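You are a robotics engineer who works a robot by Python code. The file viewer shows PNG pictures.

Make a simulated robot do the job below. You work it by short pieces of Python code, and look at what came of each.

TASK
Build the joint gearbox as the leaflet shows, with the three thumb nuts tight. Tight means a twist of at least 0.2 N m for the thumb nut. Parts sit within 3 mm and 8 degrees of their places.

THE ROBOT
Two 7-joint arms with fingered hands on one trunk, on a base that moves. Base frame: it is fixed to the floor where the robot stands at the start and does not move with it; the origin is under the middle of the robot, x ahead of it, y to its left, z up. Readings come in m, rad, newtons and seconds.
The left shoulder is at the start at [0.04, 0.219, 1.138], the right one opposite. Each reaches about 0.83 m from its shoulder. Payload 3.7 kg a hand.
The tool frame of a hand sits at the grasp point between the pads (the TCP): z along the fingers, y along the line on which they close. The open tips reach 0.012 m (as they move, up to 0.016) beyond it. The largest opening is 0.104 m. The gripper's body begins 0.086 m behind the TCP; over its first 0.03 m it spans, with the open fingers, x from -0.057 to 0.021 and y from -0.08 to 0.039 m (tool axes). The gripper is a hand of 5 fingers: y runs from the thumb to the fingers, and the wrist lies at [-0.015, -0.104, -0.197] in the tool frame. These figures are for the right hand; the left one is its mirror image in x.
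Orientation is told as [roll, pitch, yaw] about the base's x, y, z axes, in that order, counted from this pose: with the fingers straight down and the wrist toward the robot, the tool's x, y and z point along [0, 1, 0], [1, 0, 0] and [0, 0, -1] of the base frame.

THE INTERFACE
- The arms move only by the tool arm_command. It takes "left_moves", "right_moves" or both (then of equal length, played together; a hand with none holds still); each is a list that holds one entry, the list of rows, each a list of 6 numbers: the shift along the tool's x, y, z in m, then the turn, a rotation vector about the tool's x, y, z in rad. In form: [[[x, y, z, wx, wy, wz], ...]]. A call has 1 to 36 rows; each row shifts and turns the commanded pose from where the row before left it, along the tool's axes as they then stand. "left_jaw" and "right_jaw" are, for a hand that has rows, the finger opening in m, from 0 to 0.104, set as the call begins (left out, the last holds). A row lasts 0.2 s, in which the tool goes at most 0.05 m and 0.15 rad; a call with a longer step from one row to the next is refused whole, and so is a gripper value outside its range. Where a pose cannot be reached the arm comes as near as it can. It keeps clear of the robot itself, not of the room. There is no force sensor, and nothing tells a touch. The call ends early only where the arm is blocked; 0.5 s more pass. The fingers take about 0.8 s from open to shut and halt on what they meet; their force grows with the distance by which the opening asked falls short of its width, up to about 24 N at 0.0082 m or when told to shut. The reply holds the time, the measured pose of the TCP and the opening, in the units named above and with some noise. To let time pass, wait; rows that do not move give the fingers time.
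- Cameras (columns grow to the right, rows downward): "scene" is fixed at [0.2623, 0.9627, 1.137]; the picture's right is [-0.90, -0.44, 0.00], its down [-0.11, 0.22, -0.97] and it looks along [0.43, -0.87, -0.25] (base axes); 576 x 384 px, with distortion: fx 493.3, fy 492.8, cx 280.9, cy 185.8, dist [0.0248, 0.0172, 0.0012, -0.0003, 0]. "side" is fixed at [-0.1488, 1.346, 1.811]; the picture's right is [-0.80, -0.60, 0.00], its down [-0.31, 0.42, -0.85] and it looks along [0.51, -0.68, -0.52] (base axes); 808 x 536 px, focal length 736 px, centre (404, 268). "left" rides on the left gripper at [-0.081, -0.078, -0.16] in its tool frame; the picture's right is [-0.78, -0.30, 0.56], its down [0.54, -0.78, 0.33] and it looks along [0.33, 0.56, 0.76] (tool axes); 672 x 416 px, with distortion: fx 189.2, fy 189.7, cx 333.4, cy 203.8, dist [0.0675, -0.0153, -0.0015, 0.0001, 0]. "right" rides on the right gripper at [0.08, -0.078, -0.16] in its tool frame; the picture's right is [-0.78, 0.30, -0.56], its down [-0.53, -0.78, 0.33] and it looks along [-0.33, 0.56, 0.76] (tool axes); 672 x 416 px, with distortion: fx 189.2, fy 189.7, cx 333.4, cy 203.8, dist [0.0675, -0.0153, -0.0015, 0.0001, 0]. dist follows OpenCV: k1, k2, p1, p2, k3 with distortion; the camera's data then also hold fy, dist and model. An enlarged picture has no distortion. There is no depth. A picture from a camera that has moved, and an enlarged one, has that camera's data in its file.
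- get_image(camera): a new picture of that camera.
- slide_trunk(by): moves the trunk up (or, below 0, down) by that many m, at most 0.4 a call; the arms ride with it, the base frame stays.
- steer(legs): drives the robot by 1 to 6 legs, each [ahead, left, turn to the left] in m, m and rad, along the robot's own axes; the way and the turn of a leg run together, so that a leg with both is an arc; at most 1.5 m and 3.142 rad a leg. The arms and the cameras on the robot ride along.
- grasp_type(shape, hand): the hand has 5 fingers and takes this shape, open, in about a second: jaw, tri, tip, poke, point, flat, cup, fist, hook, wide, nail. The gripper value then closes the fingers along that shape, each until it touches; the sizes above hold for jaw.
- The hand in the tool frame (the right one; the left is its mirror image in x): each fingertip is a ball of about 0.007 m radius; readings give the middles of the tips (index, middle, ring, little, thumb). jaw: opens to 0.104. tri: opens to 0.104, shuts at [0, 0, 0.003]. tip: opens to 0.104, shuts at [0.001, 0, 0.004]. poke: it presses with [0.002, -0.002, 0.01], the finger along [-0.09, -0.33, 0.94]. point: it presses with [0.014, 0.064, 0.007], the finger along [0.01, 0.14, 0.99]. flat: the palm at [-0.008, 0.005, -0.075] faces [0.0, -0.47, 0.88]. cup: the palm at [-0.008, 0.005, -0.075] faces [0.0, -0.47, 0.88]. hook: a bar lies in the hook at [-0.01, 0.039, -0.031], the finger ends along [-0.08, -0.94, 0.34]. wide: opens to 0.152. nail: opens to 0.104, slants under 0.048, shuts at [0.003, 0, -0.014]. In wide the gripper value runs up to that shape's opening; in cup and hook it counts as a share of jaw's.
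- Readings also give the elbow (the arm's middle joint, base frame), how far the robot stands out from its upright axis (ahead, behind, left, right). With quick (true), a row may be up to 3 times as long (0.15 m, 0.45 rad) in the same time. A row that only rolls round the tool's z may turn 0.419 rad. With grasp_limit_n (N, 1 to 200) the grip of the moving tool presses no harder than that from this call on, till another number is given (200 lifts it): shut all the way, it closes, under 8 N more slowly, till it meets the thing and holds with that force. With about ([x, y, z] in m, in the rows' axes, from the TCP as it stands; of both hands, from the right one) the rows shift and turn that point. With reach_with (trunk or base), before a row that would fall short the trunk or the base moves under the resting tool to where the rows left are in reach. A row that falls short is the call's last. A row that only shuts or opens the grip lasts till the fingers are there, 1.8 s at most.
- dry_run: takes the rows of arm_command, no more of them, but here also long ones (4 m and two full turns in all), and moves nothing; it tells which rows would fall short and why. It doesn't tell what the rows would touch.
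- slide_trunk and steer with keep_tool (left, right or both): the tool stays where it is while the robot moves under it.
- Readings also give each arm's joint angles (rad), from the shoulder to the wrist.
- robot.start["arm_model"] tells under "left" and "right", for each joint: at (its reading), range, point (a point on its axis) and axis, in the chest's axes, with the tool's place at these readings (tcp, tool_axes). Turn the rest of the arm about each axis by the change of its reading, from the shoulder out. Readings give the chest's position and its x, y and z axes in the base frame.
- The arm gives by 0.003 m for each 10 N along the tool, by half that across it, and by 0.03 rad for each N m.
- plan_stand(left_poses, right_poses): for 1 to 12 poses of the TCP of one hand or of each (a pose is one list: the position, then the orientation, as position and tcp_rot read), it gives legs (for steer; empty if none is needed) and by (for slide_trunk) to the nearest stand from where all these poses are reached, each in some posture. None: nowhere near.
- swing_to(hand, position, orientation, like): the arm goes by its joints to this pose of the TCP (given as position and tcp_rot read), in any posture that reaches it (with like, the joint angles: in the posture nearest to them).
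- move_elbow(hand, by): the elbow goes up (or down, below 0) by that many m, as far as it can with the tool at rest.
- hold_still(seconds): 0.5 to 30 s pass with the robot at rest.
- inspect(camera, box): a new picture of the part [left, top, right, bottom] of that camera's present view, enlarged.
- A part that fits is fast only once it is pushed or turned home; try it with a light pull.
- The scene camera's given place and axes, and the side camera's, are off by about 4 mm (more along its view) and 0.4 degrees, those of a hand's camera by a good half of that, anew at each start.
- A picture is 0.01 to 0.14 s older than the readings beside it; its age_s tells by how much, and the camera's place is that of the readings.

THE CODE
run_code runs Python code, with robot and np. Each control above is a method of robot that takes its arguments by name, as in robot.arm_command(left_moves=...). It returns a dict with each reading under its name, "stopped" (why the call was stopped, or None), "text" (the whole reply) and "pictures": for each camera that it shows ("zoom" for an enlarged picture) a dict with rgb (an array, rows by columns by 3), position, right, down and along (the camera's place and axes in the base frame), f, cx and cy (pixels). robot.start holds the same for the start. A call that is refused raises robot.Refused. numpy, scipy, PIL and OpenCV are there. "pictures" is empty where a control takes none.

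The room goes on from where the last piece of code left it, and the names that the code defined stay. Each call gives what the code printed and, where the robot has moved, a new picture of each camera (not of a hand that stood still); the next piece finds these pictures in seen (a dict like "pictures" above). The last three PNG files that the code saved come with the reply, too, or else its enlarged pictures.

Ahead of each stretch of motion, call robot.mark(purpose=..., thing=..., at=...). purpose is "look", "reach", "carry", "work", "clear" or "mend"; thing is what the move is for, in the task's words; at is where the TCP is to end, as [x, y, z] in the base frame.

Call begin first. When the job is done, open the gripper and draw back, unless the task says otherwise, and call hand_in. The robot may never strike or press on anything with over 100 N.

Request:
begin()

```text
The code runs in /workdir/runs/start0.
t: 0.0
left_position: [0.4563, 0.3878, 1.1477]
left_tcp_rot: [-0.002, 0.002, 0.0]
left_gripper_width: 0.1037
left_shape: jaw
left_fingertips: [[-0.0063, 0.0577, 0.0031], [0.0111, 0.0594, 0.0036], [0.0277, 0.0602, -0.0001], [0.0427, 0.0572, -0.0184], [0.0005, -0.058, 0.0018]]
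left_joint angles: [-0.192, 2.005, 0.55, 1.778, 1.798, -1.194, 0.449]
left_elbow: [0.0852, 0.5048, 1.2728]
right_position: [0.4258, 0.0329, 1.1056]
right_tcp_rot: [-0.001, 0.0, 0.0]
right_gripper_width: 0.1034
right_shape: jaw
right_fingertips: [[0.0061, 0.0584, 0.0042], [-0.0105, 0.0599, 0.0041], [-0.0281, 0.059, -0.0005], [-0.0429, 0.0563, -0.0198], [0.0002, -0.0592, 0.0022]]
right_joint angles: [1.861, 0.216, -1.309, 1.845, -1.868, 1.829, -1.597]
right_elbow: [0.3365, -0.2666, 1.2292]
trunk travel left (down, up): [-0.375, 0.096]
robot x, y, heading: [-0.0008, 0.0021, 0.004]
stands out: [0.533, 0.36, 0.579, 0.325]
chest position: [0.0014, 0.0034, 1.138]
chest axes: [[1.0, 0.0, -0.0015], [0.0, 1.0, -0.0019], [0.0015, 0.0019, 1.0]]
at 0 s; pictures: scene, right, left, side
```

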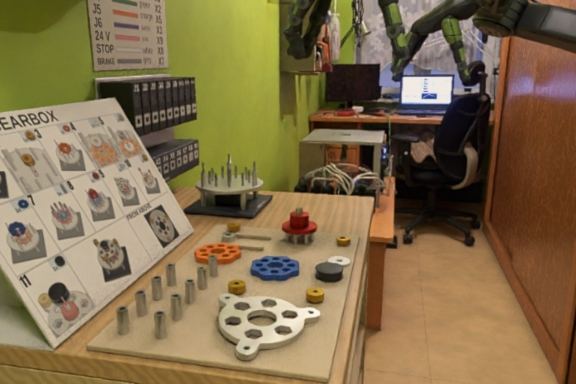

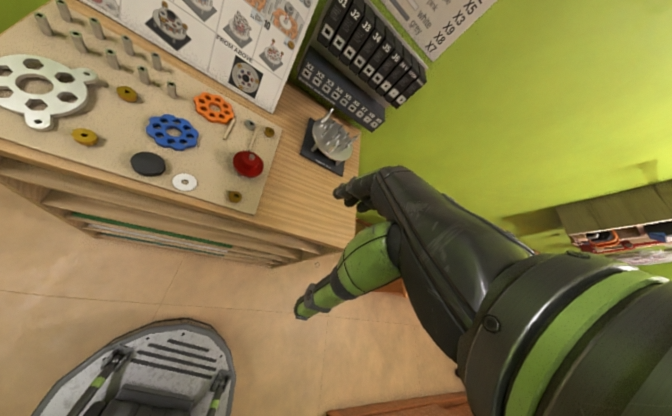

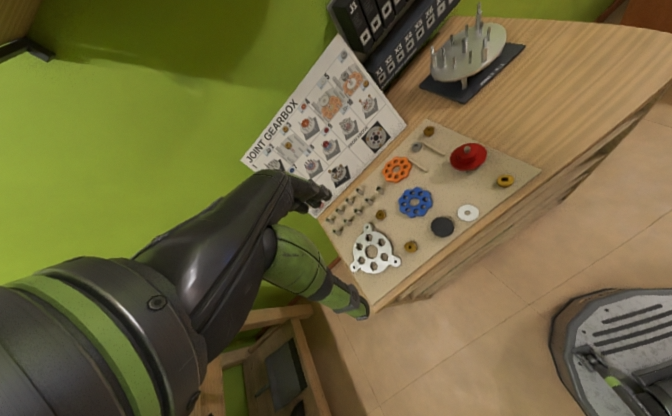

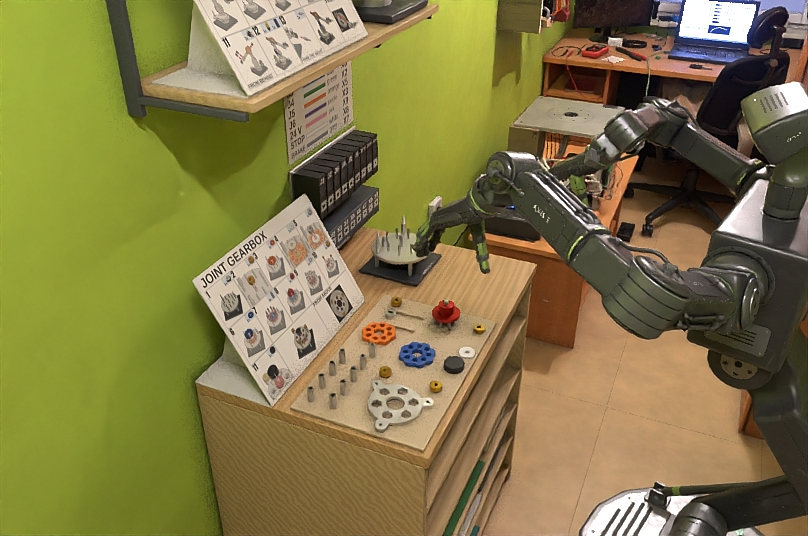

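```python
import numpy as np, cv2
from PIL import Image
print(robot.start.keys())
print(robot.start['arm_model'])
def save(p,name):
    Image.fromarray(p['rgb']).save(name)
r=robot.inspect(camera='side',box=[185,185,375,415]); print(r['text']); save(r['pictures']['zoom'],'a.png')
r=robot.inspect(camera='scene',box=[0,90,200,350]); print(r['text']); save(r['pictures']['zoom'],'b.png')
r=robot.inspect(camera='left',box=[235,30,415,220]); print(r['text']); save(r['pictures']['zoom'],'c.png')
```

```text
dict_keys(['stopped', 'text', 't', 'left_position', 'left_tcp_rot', 'left_gripper_width', 'left_shape', 'left_fingertips', 'left_joint angles', 'left_elbow', 'right_position', 'right_tcp_rot', 'right_gripper_width', 'right_shape', 'right_fingertips', 'right_joint angles', 'right_elbow', 'trunk travel left (down, up)', 'robot x, y, heading', 'stands out', 'chest position', 'chest axes', 'pictures', 'arm_model'])
{'left': {'at': [-0.19164, 2.00503, 0.54995, 1.77919, 1.79699, -1.1945, 0.44907], 'range': [[-1.15192, 2.96706], [-0.40143, 2.56563], [-2.56563, 2.56563], [0.03491, 2.51327], [-2.86234, 2.86234], [-2.00713, 2.00713], [-3.00197, 3.00197]], 'point': [[0.0383, 0.1485, 0.0009], [0.0383, 0.217, 0.0011], [0.0458, 0.3032, 0.0405], [0.082, 0.5001, 0.1387], [0.1708, 0.4791, 0.1679], [0.3481, 0.3989, 0.2101], [0.3813, 0.399, 0.1662]], 'axis': [[0.0, -1.0, -0.0019], [0.982, 0.0004, -0.189], [-0.0795, -0.9064, -0.4148], [0.3671, 0.3603, -0.8576], [-0.8903, 0.4032, -0.2117], [-0.345, -0.9006, -0.2644], [-0.6037, -0.0028, 0.7972]], 'slides': [False, False, False, False, False, False, False], 'tcp': [0.453, 0.3845, 0.013], 'tool_axes': [[-0.0013, 1.0, 0.0026], [1.0, 0.0013, 0.0023], [0.0023, 0.0026, -1.0]]}, 'right': {'at': [1.86052, 0.21555, -1.30865, 1.84394, -1.8675, 1.82945, -1.5975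], 'range': [[-1.15192, 2.96706], [-0.40143, 2.56563], [-2.56563, 2.56563], [0.03491, 2.51327], [-2.86234, 2.86234], [-2.00713, 2.00713], [-3.00197, 3.00197]], 'point': [[0.0383, -0.1528, 0.0004], [0.0383, -0.2213, 0.0002], [0.1273, -0.2417, 0.0269], [0.3375, -0.2705, 0.0952], [0.3437, -0.179, 0.1231], [0.3171, 0.0133, 0.1674], [0.3503, 0.0134, 0.1235]], 'axis': [[0.0, -1.0, -0.0019], [0.2871, 0.0018, -0.9579], [0.9357, -0.2145, 0.28], [-0.3304, -0.2548, 0.9088], [-0.1335, 0.9658, 0.2223], [-0.7969, 0.0287, -0.6035], [0.6037, 0.0021, -0.7972]], 'slides': [False, False, False, False, False, False, False], 'tcp': [0.4221, 0.0288, -0.0296], 'tool_axes': [[0.0003, 1.0, 0.0029], [1.0, -0.0003, 0.0024], [0.0024, 0.0029, -1.0]]}}
2.33 times; it has an f, cx and cy of its own
1.48 times; it has an f, cx and cy of its own
2.29 times; it has an f, cx and cy of its own
at 0 s; pictures: a.png, b.png, c.png
```

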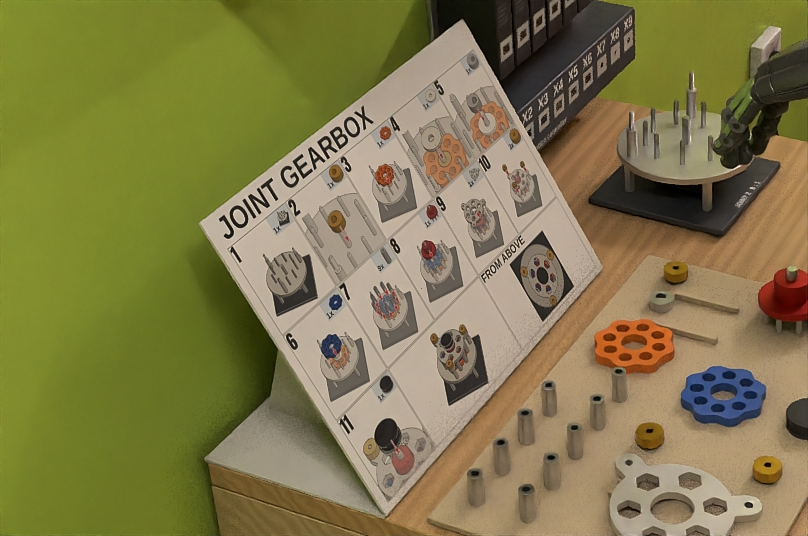

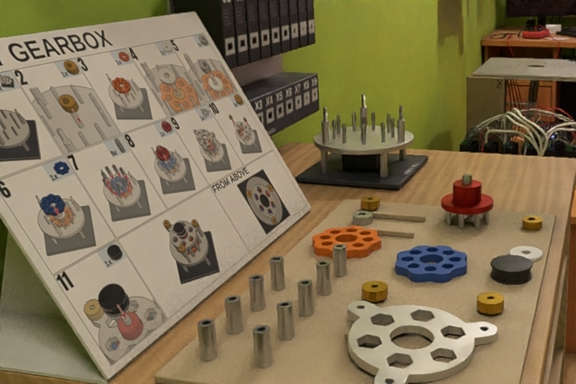

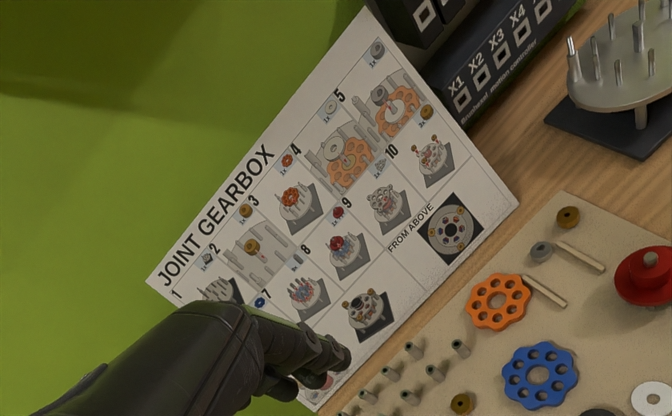

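```python
def zoom(cam,box):
    return robot.inspect(camera=cam,box=[float(b) for b in box])['pictures']['zoom']
z=zoom('side',[195,240,295,320]); print({k:v for k,v in z.items() if k!='rgb'}, z['rgb'].shape); save(z,'a.png')
z=zoom('side',[260,200,350,280]); save(z,'b.png')
z=zoom('scene',[0,120,96,184]); save(z,'c.png')
```

```text
{'position': array([-0.1488,  1.346 ,  1.811 ]), 'right': array([-0.7992, -0.6011,  0.    ]), 'down': array([-0.3146,  0.4183, -0.8521]), 'along': array([ 0.5122, -0.681 , -0.5234]), 'f': 4933.4, 'cx': 1469.3, 'cy': 187.6, 'age_s': 0.063} (536, 808, 3)
at 0 s; pictures: a.png, b.png, c.png
```

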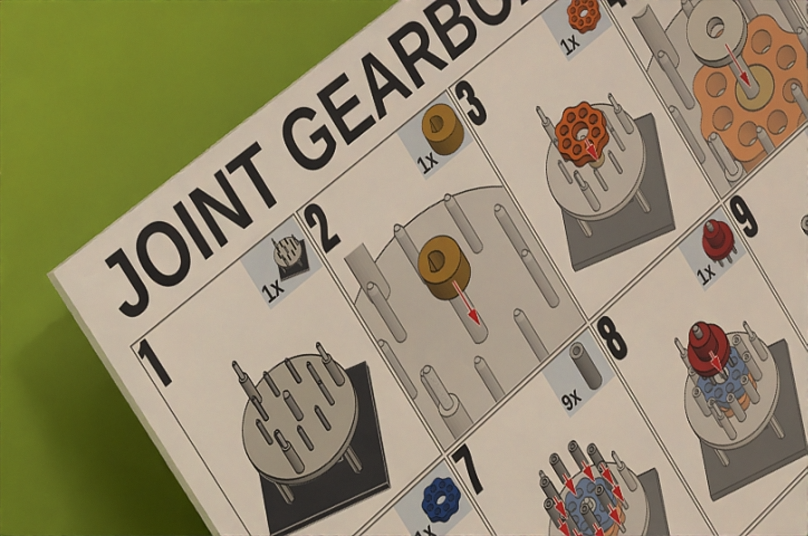

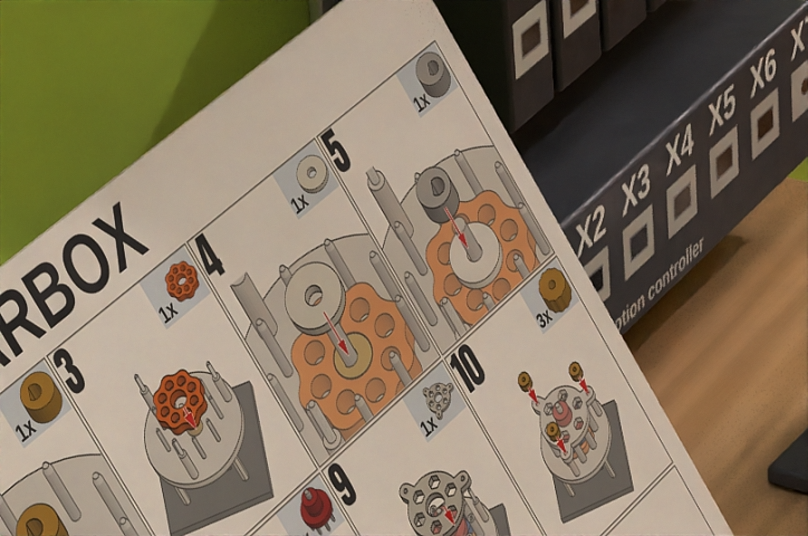

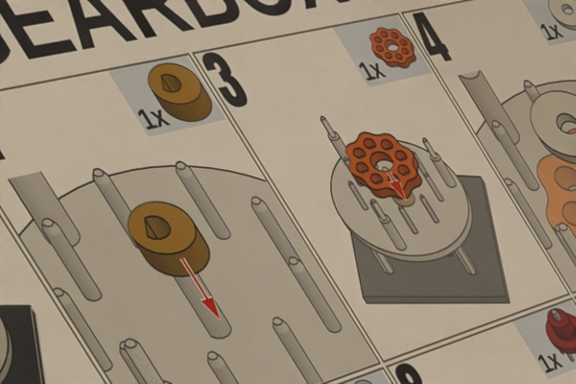

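```python
def proj(p,X):
    X=np.asarray(X,float); d=X-np.array(p['position'])
    x=d@np.array(p['right']); y=d@np.array(p['down']); z=d@np.array(p['along'])
    x=x/z;y=y/z
    if p.get('dist') is not None:
        k1,k2,p1,p2,k3=p['dist']; r2=x*x+y*y; c=1+k1*r2+k2*r2*r2+k3*r2**3
        x,y=x*c+2*p1*x*y+p2*(r2+2*x*x), y*c+p1*(r2+2*y*y)+2*p2*x*y
    return np.stack([p['f']*x+p['cx'],p.get('fy',p['f'])*y+p['cy']],-1)
def ray(p,uv):
    uv=np.asarray(uv,float)
    x=(uv[...,0]-p['cx'])/p['f']; y=(uv[...,1]-p['cy'])/p.get('fy',p['f'])
    if p.get('dist') is not None:
        k1,k2,p1,p2,k3=p['dist']; x0,y0=x.copy(),y.copy()
        for i in range(30):
            r2=x*x+y*y; c=1+k1*r2+k2*r2*r2+k3*r2**3
            x=(x0-(2*p1*x*y+p2*(r2+2*x*x)))/c; y=(y0-(p1*(r2+2*y*y)+2*p2*x*y))/c
    d=x[...,None]*np.array(p['right'])+y[...,None]*np.array(p['down'])+np.array(p['along'])
    return d/np.linalg.norm(d,axis=-1,keepdims=True)
def onz(p,uv,z):
    d=ray(p,uv); o=np.array(p['position']); t=(z-o[2])/d[...,2]
    return o+t[...,None]*d
def tri(obs):
    A=np.zeros((3,3));b=np.zeros(3)
    for p,uv in obs:
        d=ray(p,uv); M=np.eye(3)-np.outer(d,d); A+=M; b+=M@np.array(p['position'])
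    X=np.linalg.solve(A,b)
    res=[np.linalg.norm(np.cross(ray(p,uv),X-np.array(p['position']))) for p,uv in obs]
    return X,np.round(res,4)
S0=robot.start['pictures']
for k in S0: print(k,{a:b for a,b in S0[k].items() if a!='rgb'})
def mosaic(cam,base,uvmap,fac=6):
    # uvmap: HxWx2 pixel coords in the base picture
    H,W=base['rgb'].shape[:2]; tw,th=W/fac,H/fac
    dirs=ray(base,uvmap); pts=np.array(base['position'])+dirs
    out=np.zeros(uvmap.shape[:2]+(3,),np.uint8); done=np.zeros(uvmap.shape[:2],bool)
    u0,v0=np.maximum(uvmap.reshape(-1,2).min(0),0); u1,v1=np.minimum(uvmap.reshape(-1,2).max(0),[W,H])
    for v in np.arange(v0,v1,th*0.85):
        for u in np.arange(u0,u1,tw*0.85):
            uu=min(u,W-tw); vv=min(v,H-th)
            m=(uvmap[...,0]>=uu)&(uvmap[...,0]<=uu+tw)&(uvmap[...,1]>=vv)&(uvmap[...,1]<=vv+th)&~done
            if not m.any(): continue
            z=zoom(cam,[uu,vv,uu+tw,vv+th])
            q=proj(z,pts).astype(np.float32)
            im=cv2.remap(z['rgb'],q[...,0],q[...,1],cv2.INTER_CUBIC)
            ok=(q[...,0]>1)&(q[...,0]<W-2)&(q[...,1]>1)&(q[...,1]<H-2)&~done
            out[ok]=im[ok]; done|=ok
    return out
Wm,Hm=1800,1270
Hh=cv2.getPerspectiveTransform(np.float32([[0,0],[Wm,0],[Wm,Hm],[0,Hm]]),np.float32([[194,280],[305,194],[364,303],[273,406]]))
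g=np.stack(np.meshgrid(np.arange(Wm),np.arange(Hm)),-1).astype(np.float32)
uv=cv2.perspectiveTransform(g.reshape(-1,1,2),Hh).reshape(Hm,Wm,2)
L=mosaic('side',S0['side'],uv)
Image.fromarray(L).save('leaflet.png')
```

```text
scene {'position': array([0.2623, 0.9627, 1.137 ]), 'right': array([-0.8973, -0.4415,  0.    ]), 'down': array([-0.1096,  0.2228, -0.9687]), 'along': array([ 0.4277, -0.8692, -0.2483]), 'f': 493.3, 'cx': 280.9, 'cy': 185.8, 'fy': 492.8, 'dist': array([ 0.0248,  0.0172,  0.0012, -0.0003,  0.    ]), 'model': 'radial', 'age_s': 0.055}
right {'position': array([0.3478, 0.1125, 1.2654]), 'right': array([ 0.296 , -0.7753,  0.558 ]), 'down': array([-0.7782, -0.5344, -0.3299]), 'along': array([ 0.5539, -0.3366, -0.7615]), 'f': 189.2, 'cx': 333.4, 'cy': 203.8, 'fy': 189.7, 'dist': array([ 0.0675, -0.0153, -0.0015,  0.0001,  0.    ]), 'model': 'radial', 'age_s': 0.047}
left {'position': array([0.3787, 0.3078, 1.3059]), 'right': array([-0.296 , -0.7774, -0.5549]), 'down': array([-0.7777,  0.5334, -0.3327]), 'along': array([ 0.5547,  0.3331, -0.7624]), 'f': 189.2, 'cx': 333.4, 'cy': 203.8, 'fy': 189.7, 'dist': array([ 0.0675, -0.0153, -0.0015,  0.0001,  0.    ]), 'model': 'radial', 'age_s': 0.043}
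side {'position': array([-0.1488,  1.346 ,  1.811 ]), 'right': array([-0.7992, -0.6011,  0.    ]), 'down': array([-0.3146,  0.4183, -0.8521]), 'along': array([ 0.5122, -0.681 , -0.5234]), 'f': 736.3, 'cx': 404.0, 'cy': 268.0, 'age_s': 0.063}
at 0 s; pictures: leaflet.png
```

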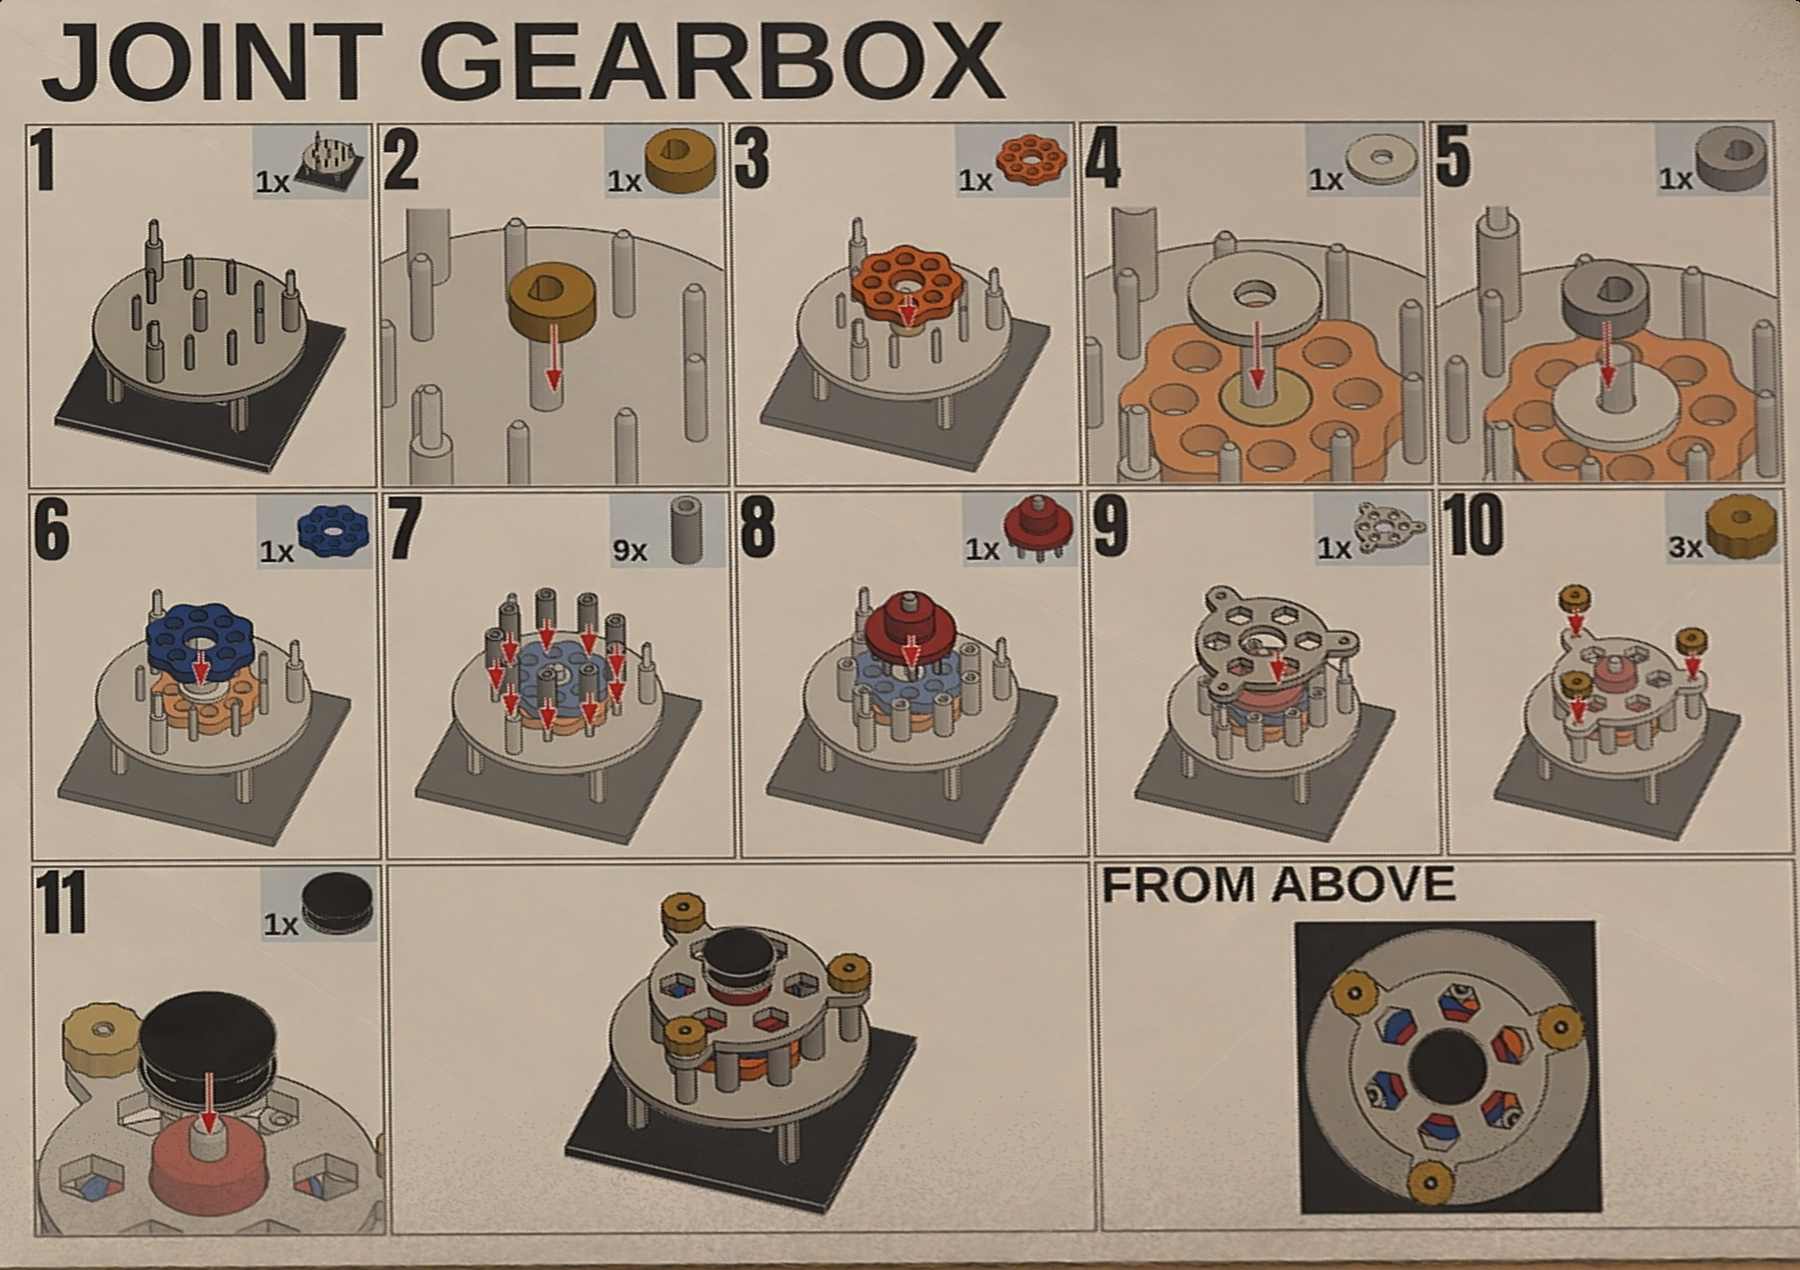

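```python
def big(cam,box,base=None,k=6):
    base=base or S0[cam]
    W=int((box[2]-box[0])*k);H=int((box[3]-box[1])*k)
    g=np.stack(np.meshgrid(np.arange(W),np.arange(H)),-1).astype(float)
    uv=g/k+np.array(box[:2])
    return mosaic(cam,base,uv)
Image.fromarray(big('side',[285,280,505,455],k=7)).save('a.png')
Image.fromarray(big('scene',[80,195,380,384],k=6)).save('b.png')
Image.fromarray(big('left',[310,110,545,310],k=7)).save('c.png')
```

```text
at 0 s; pictures: a.png, b.png, c.png
```

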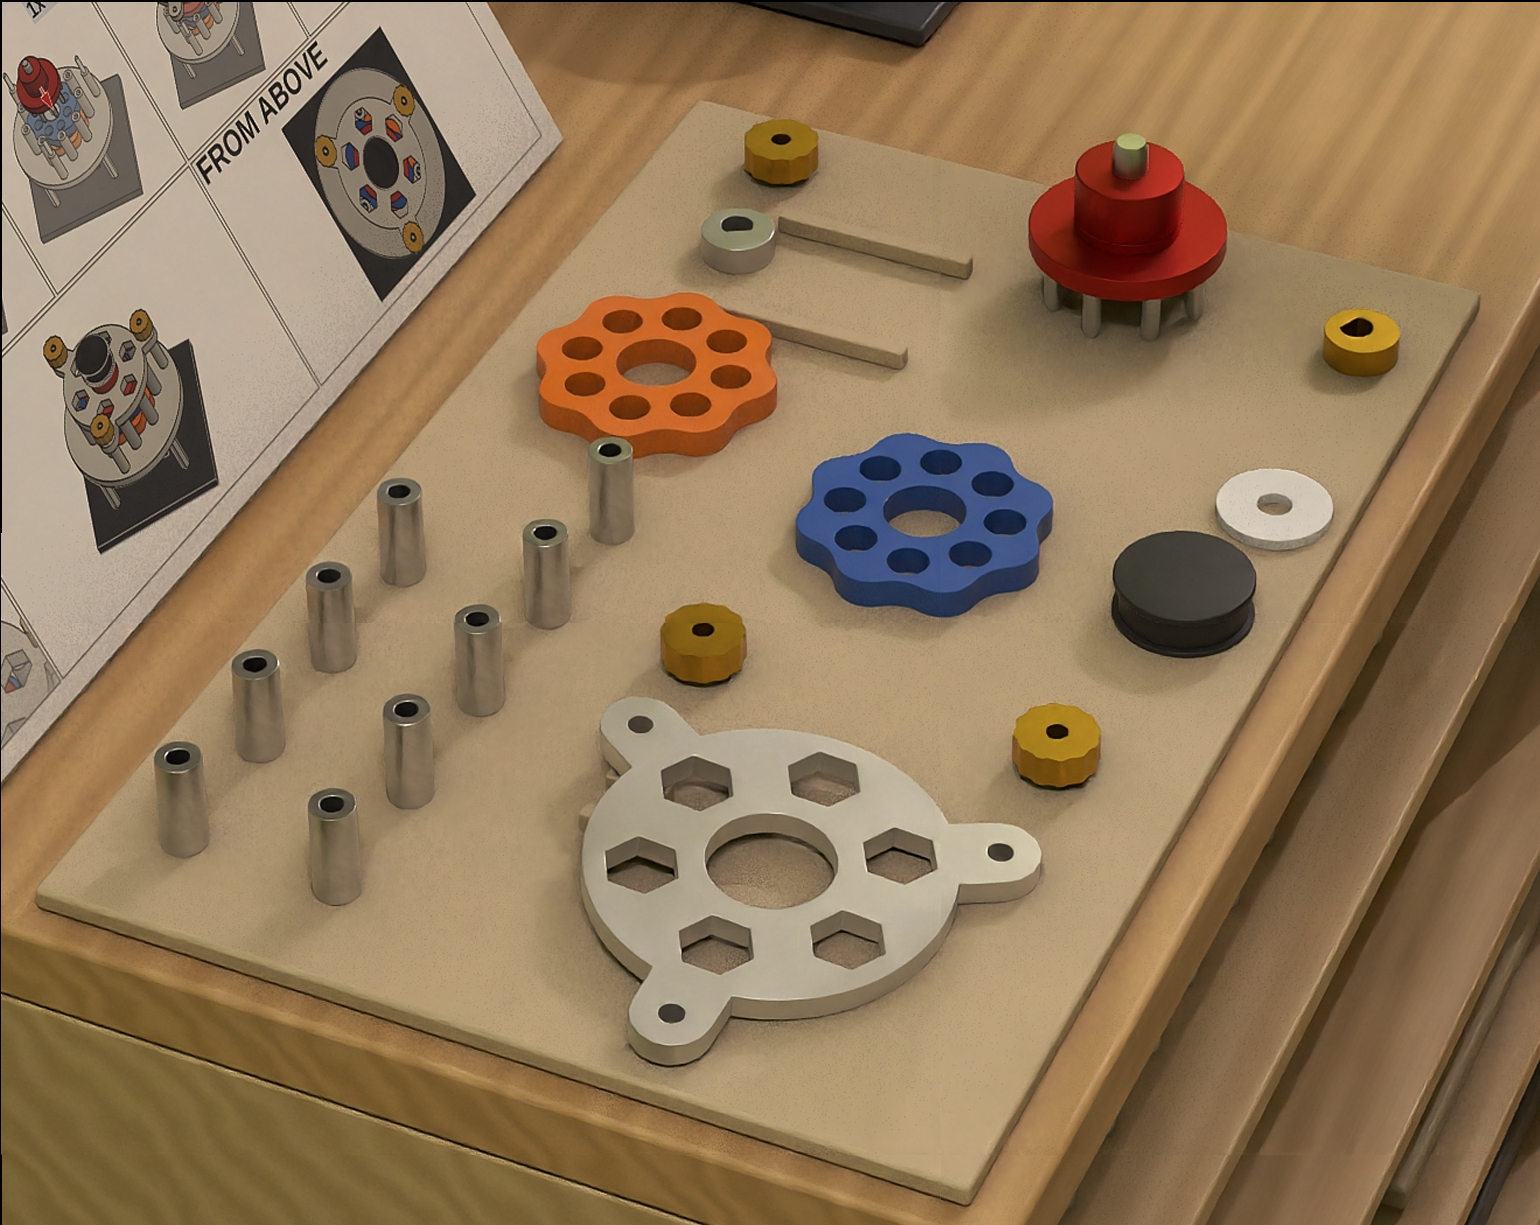

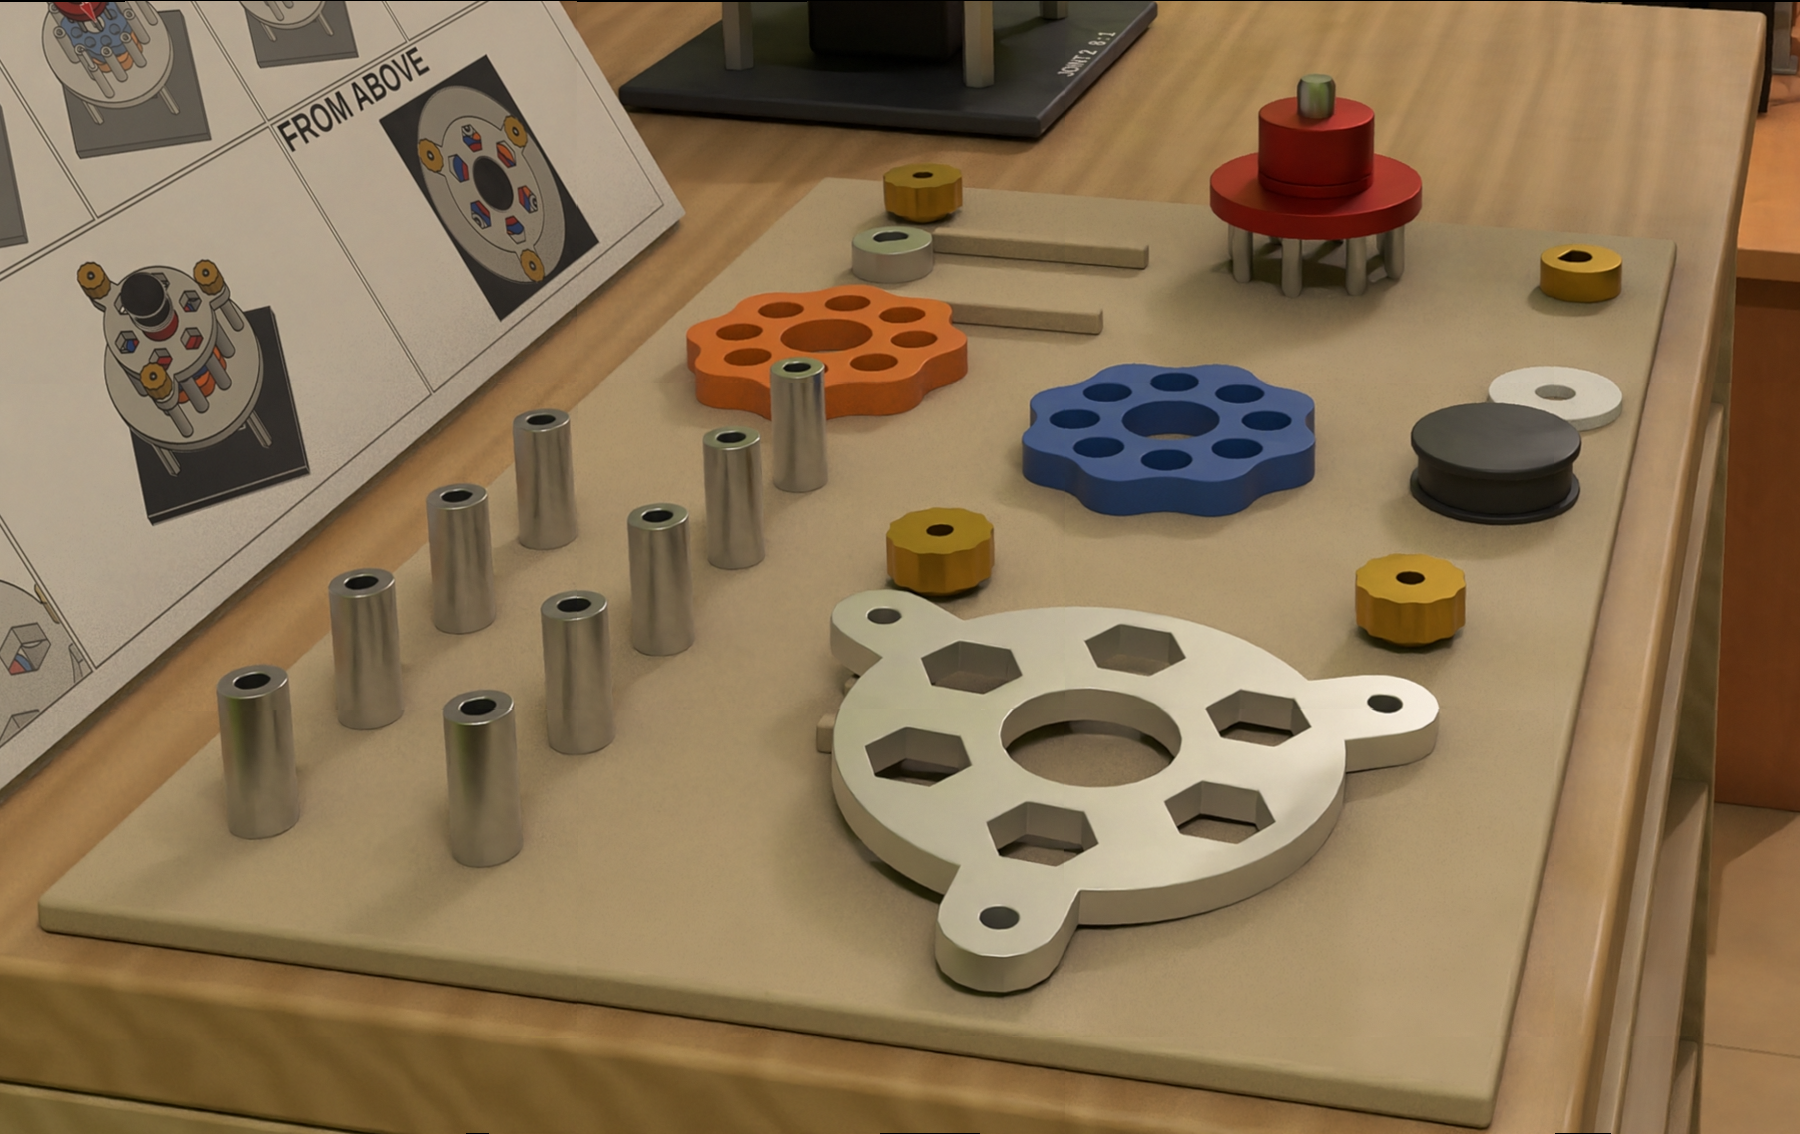

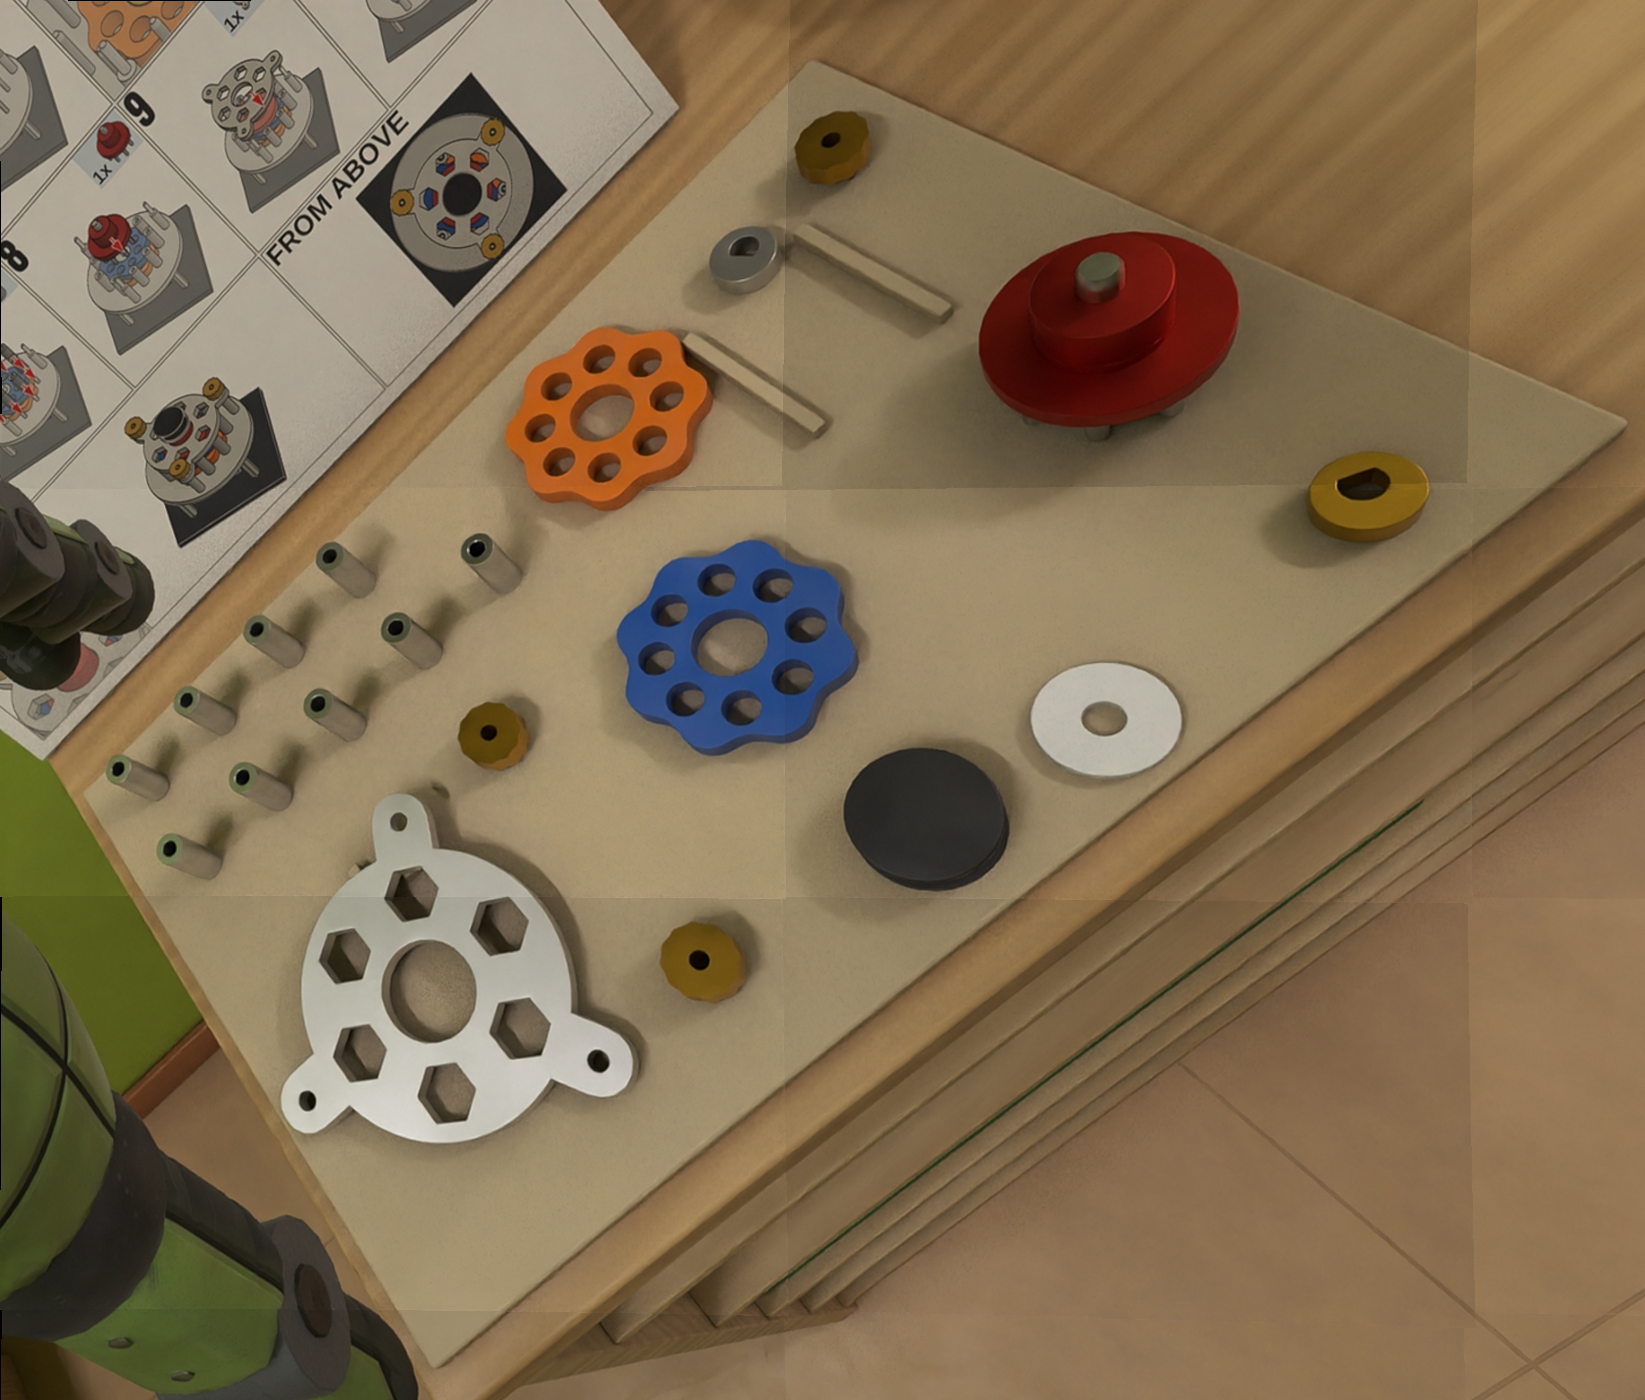

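```python
A_side=np.array(Image.open('a.png'));A_scene=np.array(Image.open('b.png'));A_left=np.array(Image.open('c.png'))
Image.fromarray(big('right',[0,5,290,220],k=6)).save('a.png')
a=big('side',[350,205,450,295],k=8); b=big('scene',[180,145,280,225],k=9)
Image.fromarray(np.hstack([a,b])).save('b.png')
a=big('left',[415,0,530,108],k=8); b=big('right',[290,95,370,185],k=9.6)
Image.fromarray(np.hstack([a,b[:864]])).save('c.png')
```

```text
at 0 s; pictures: a.png, b.png, c.png
```

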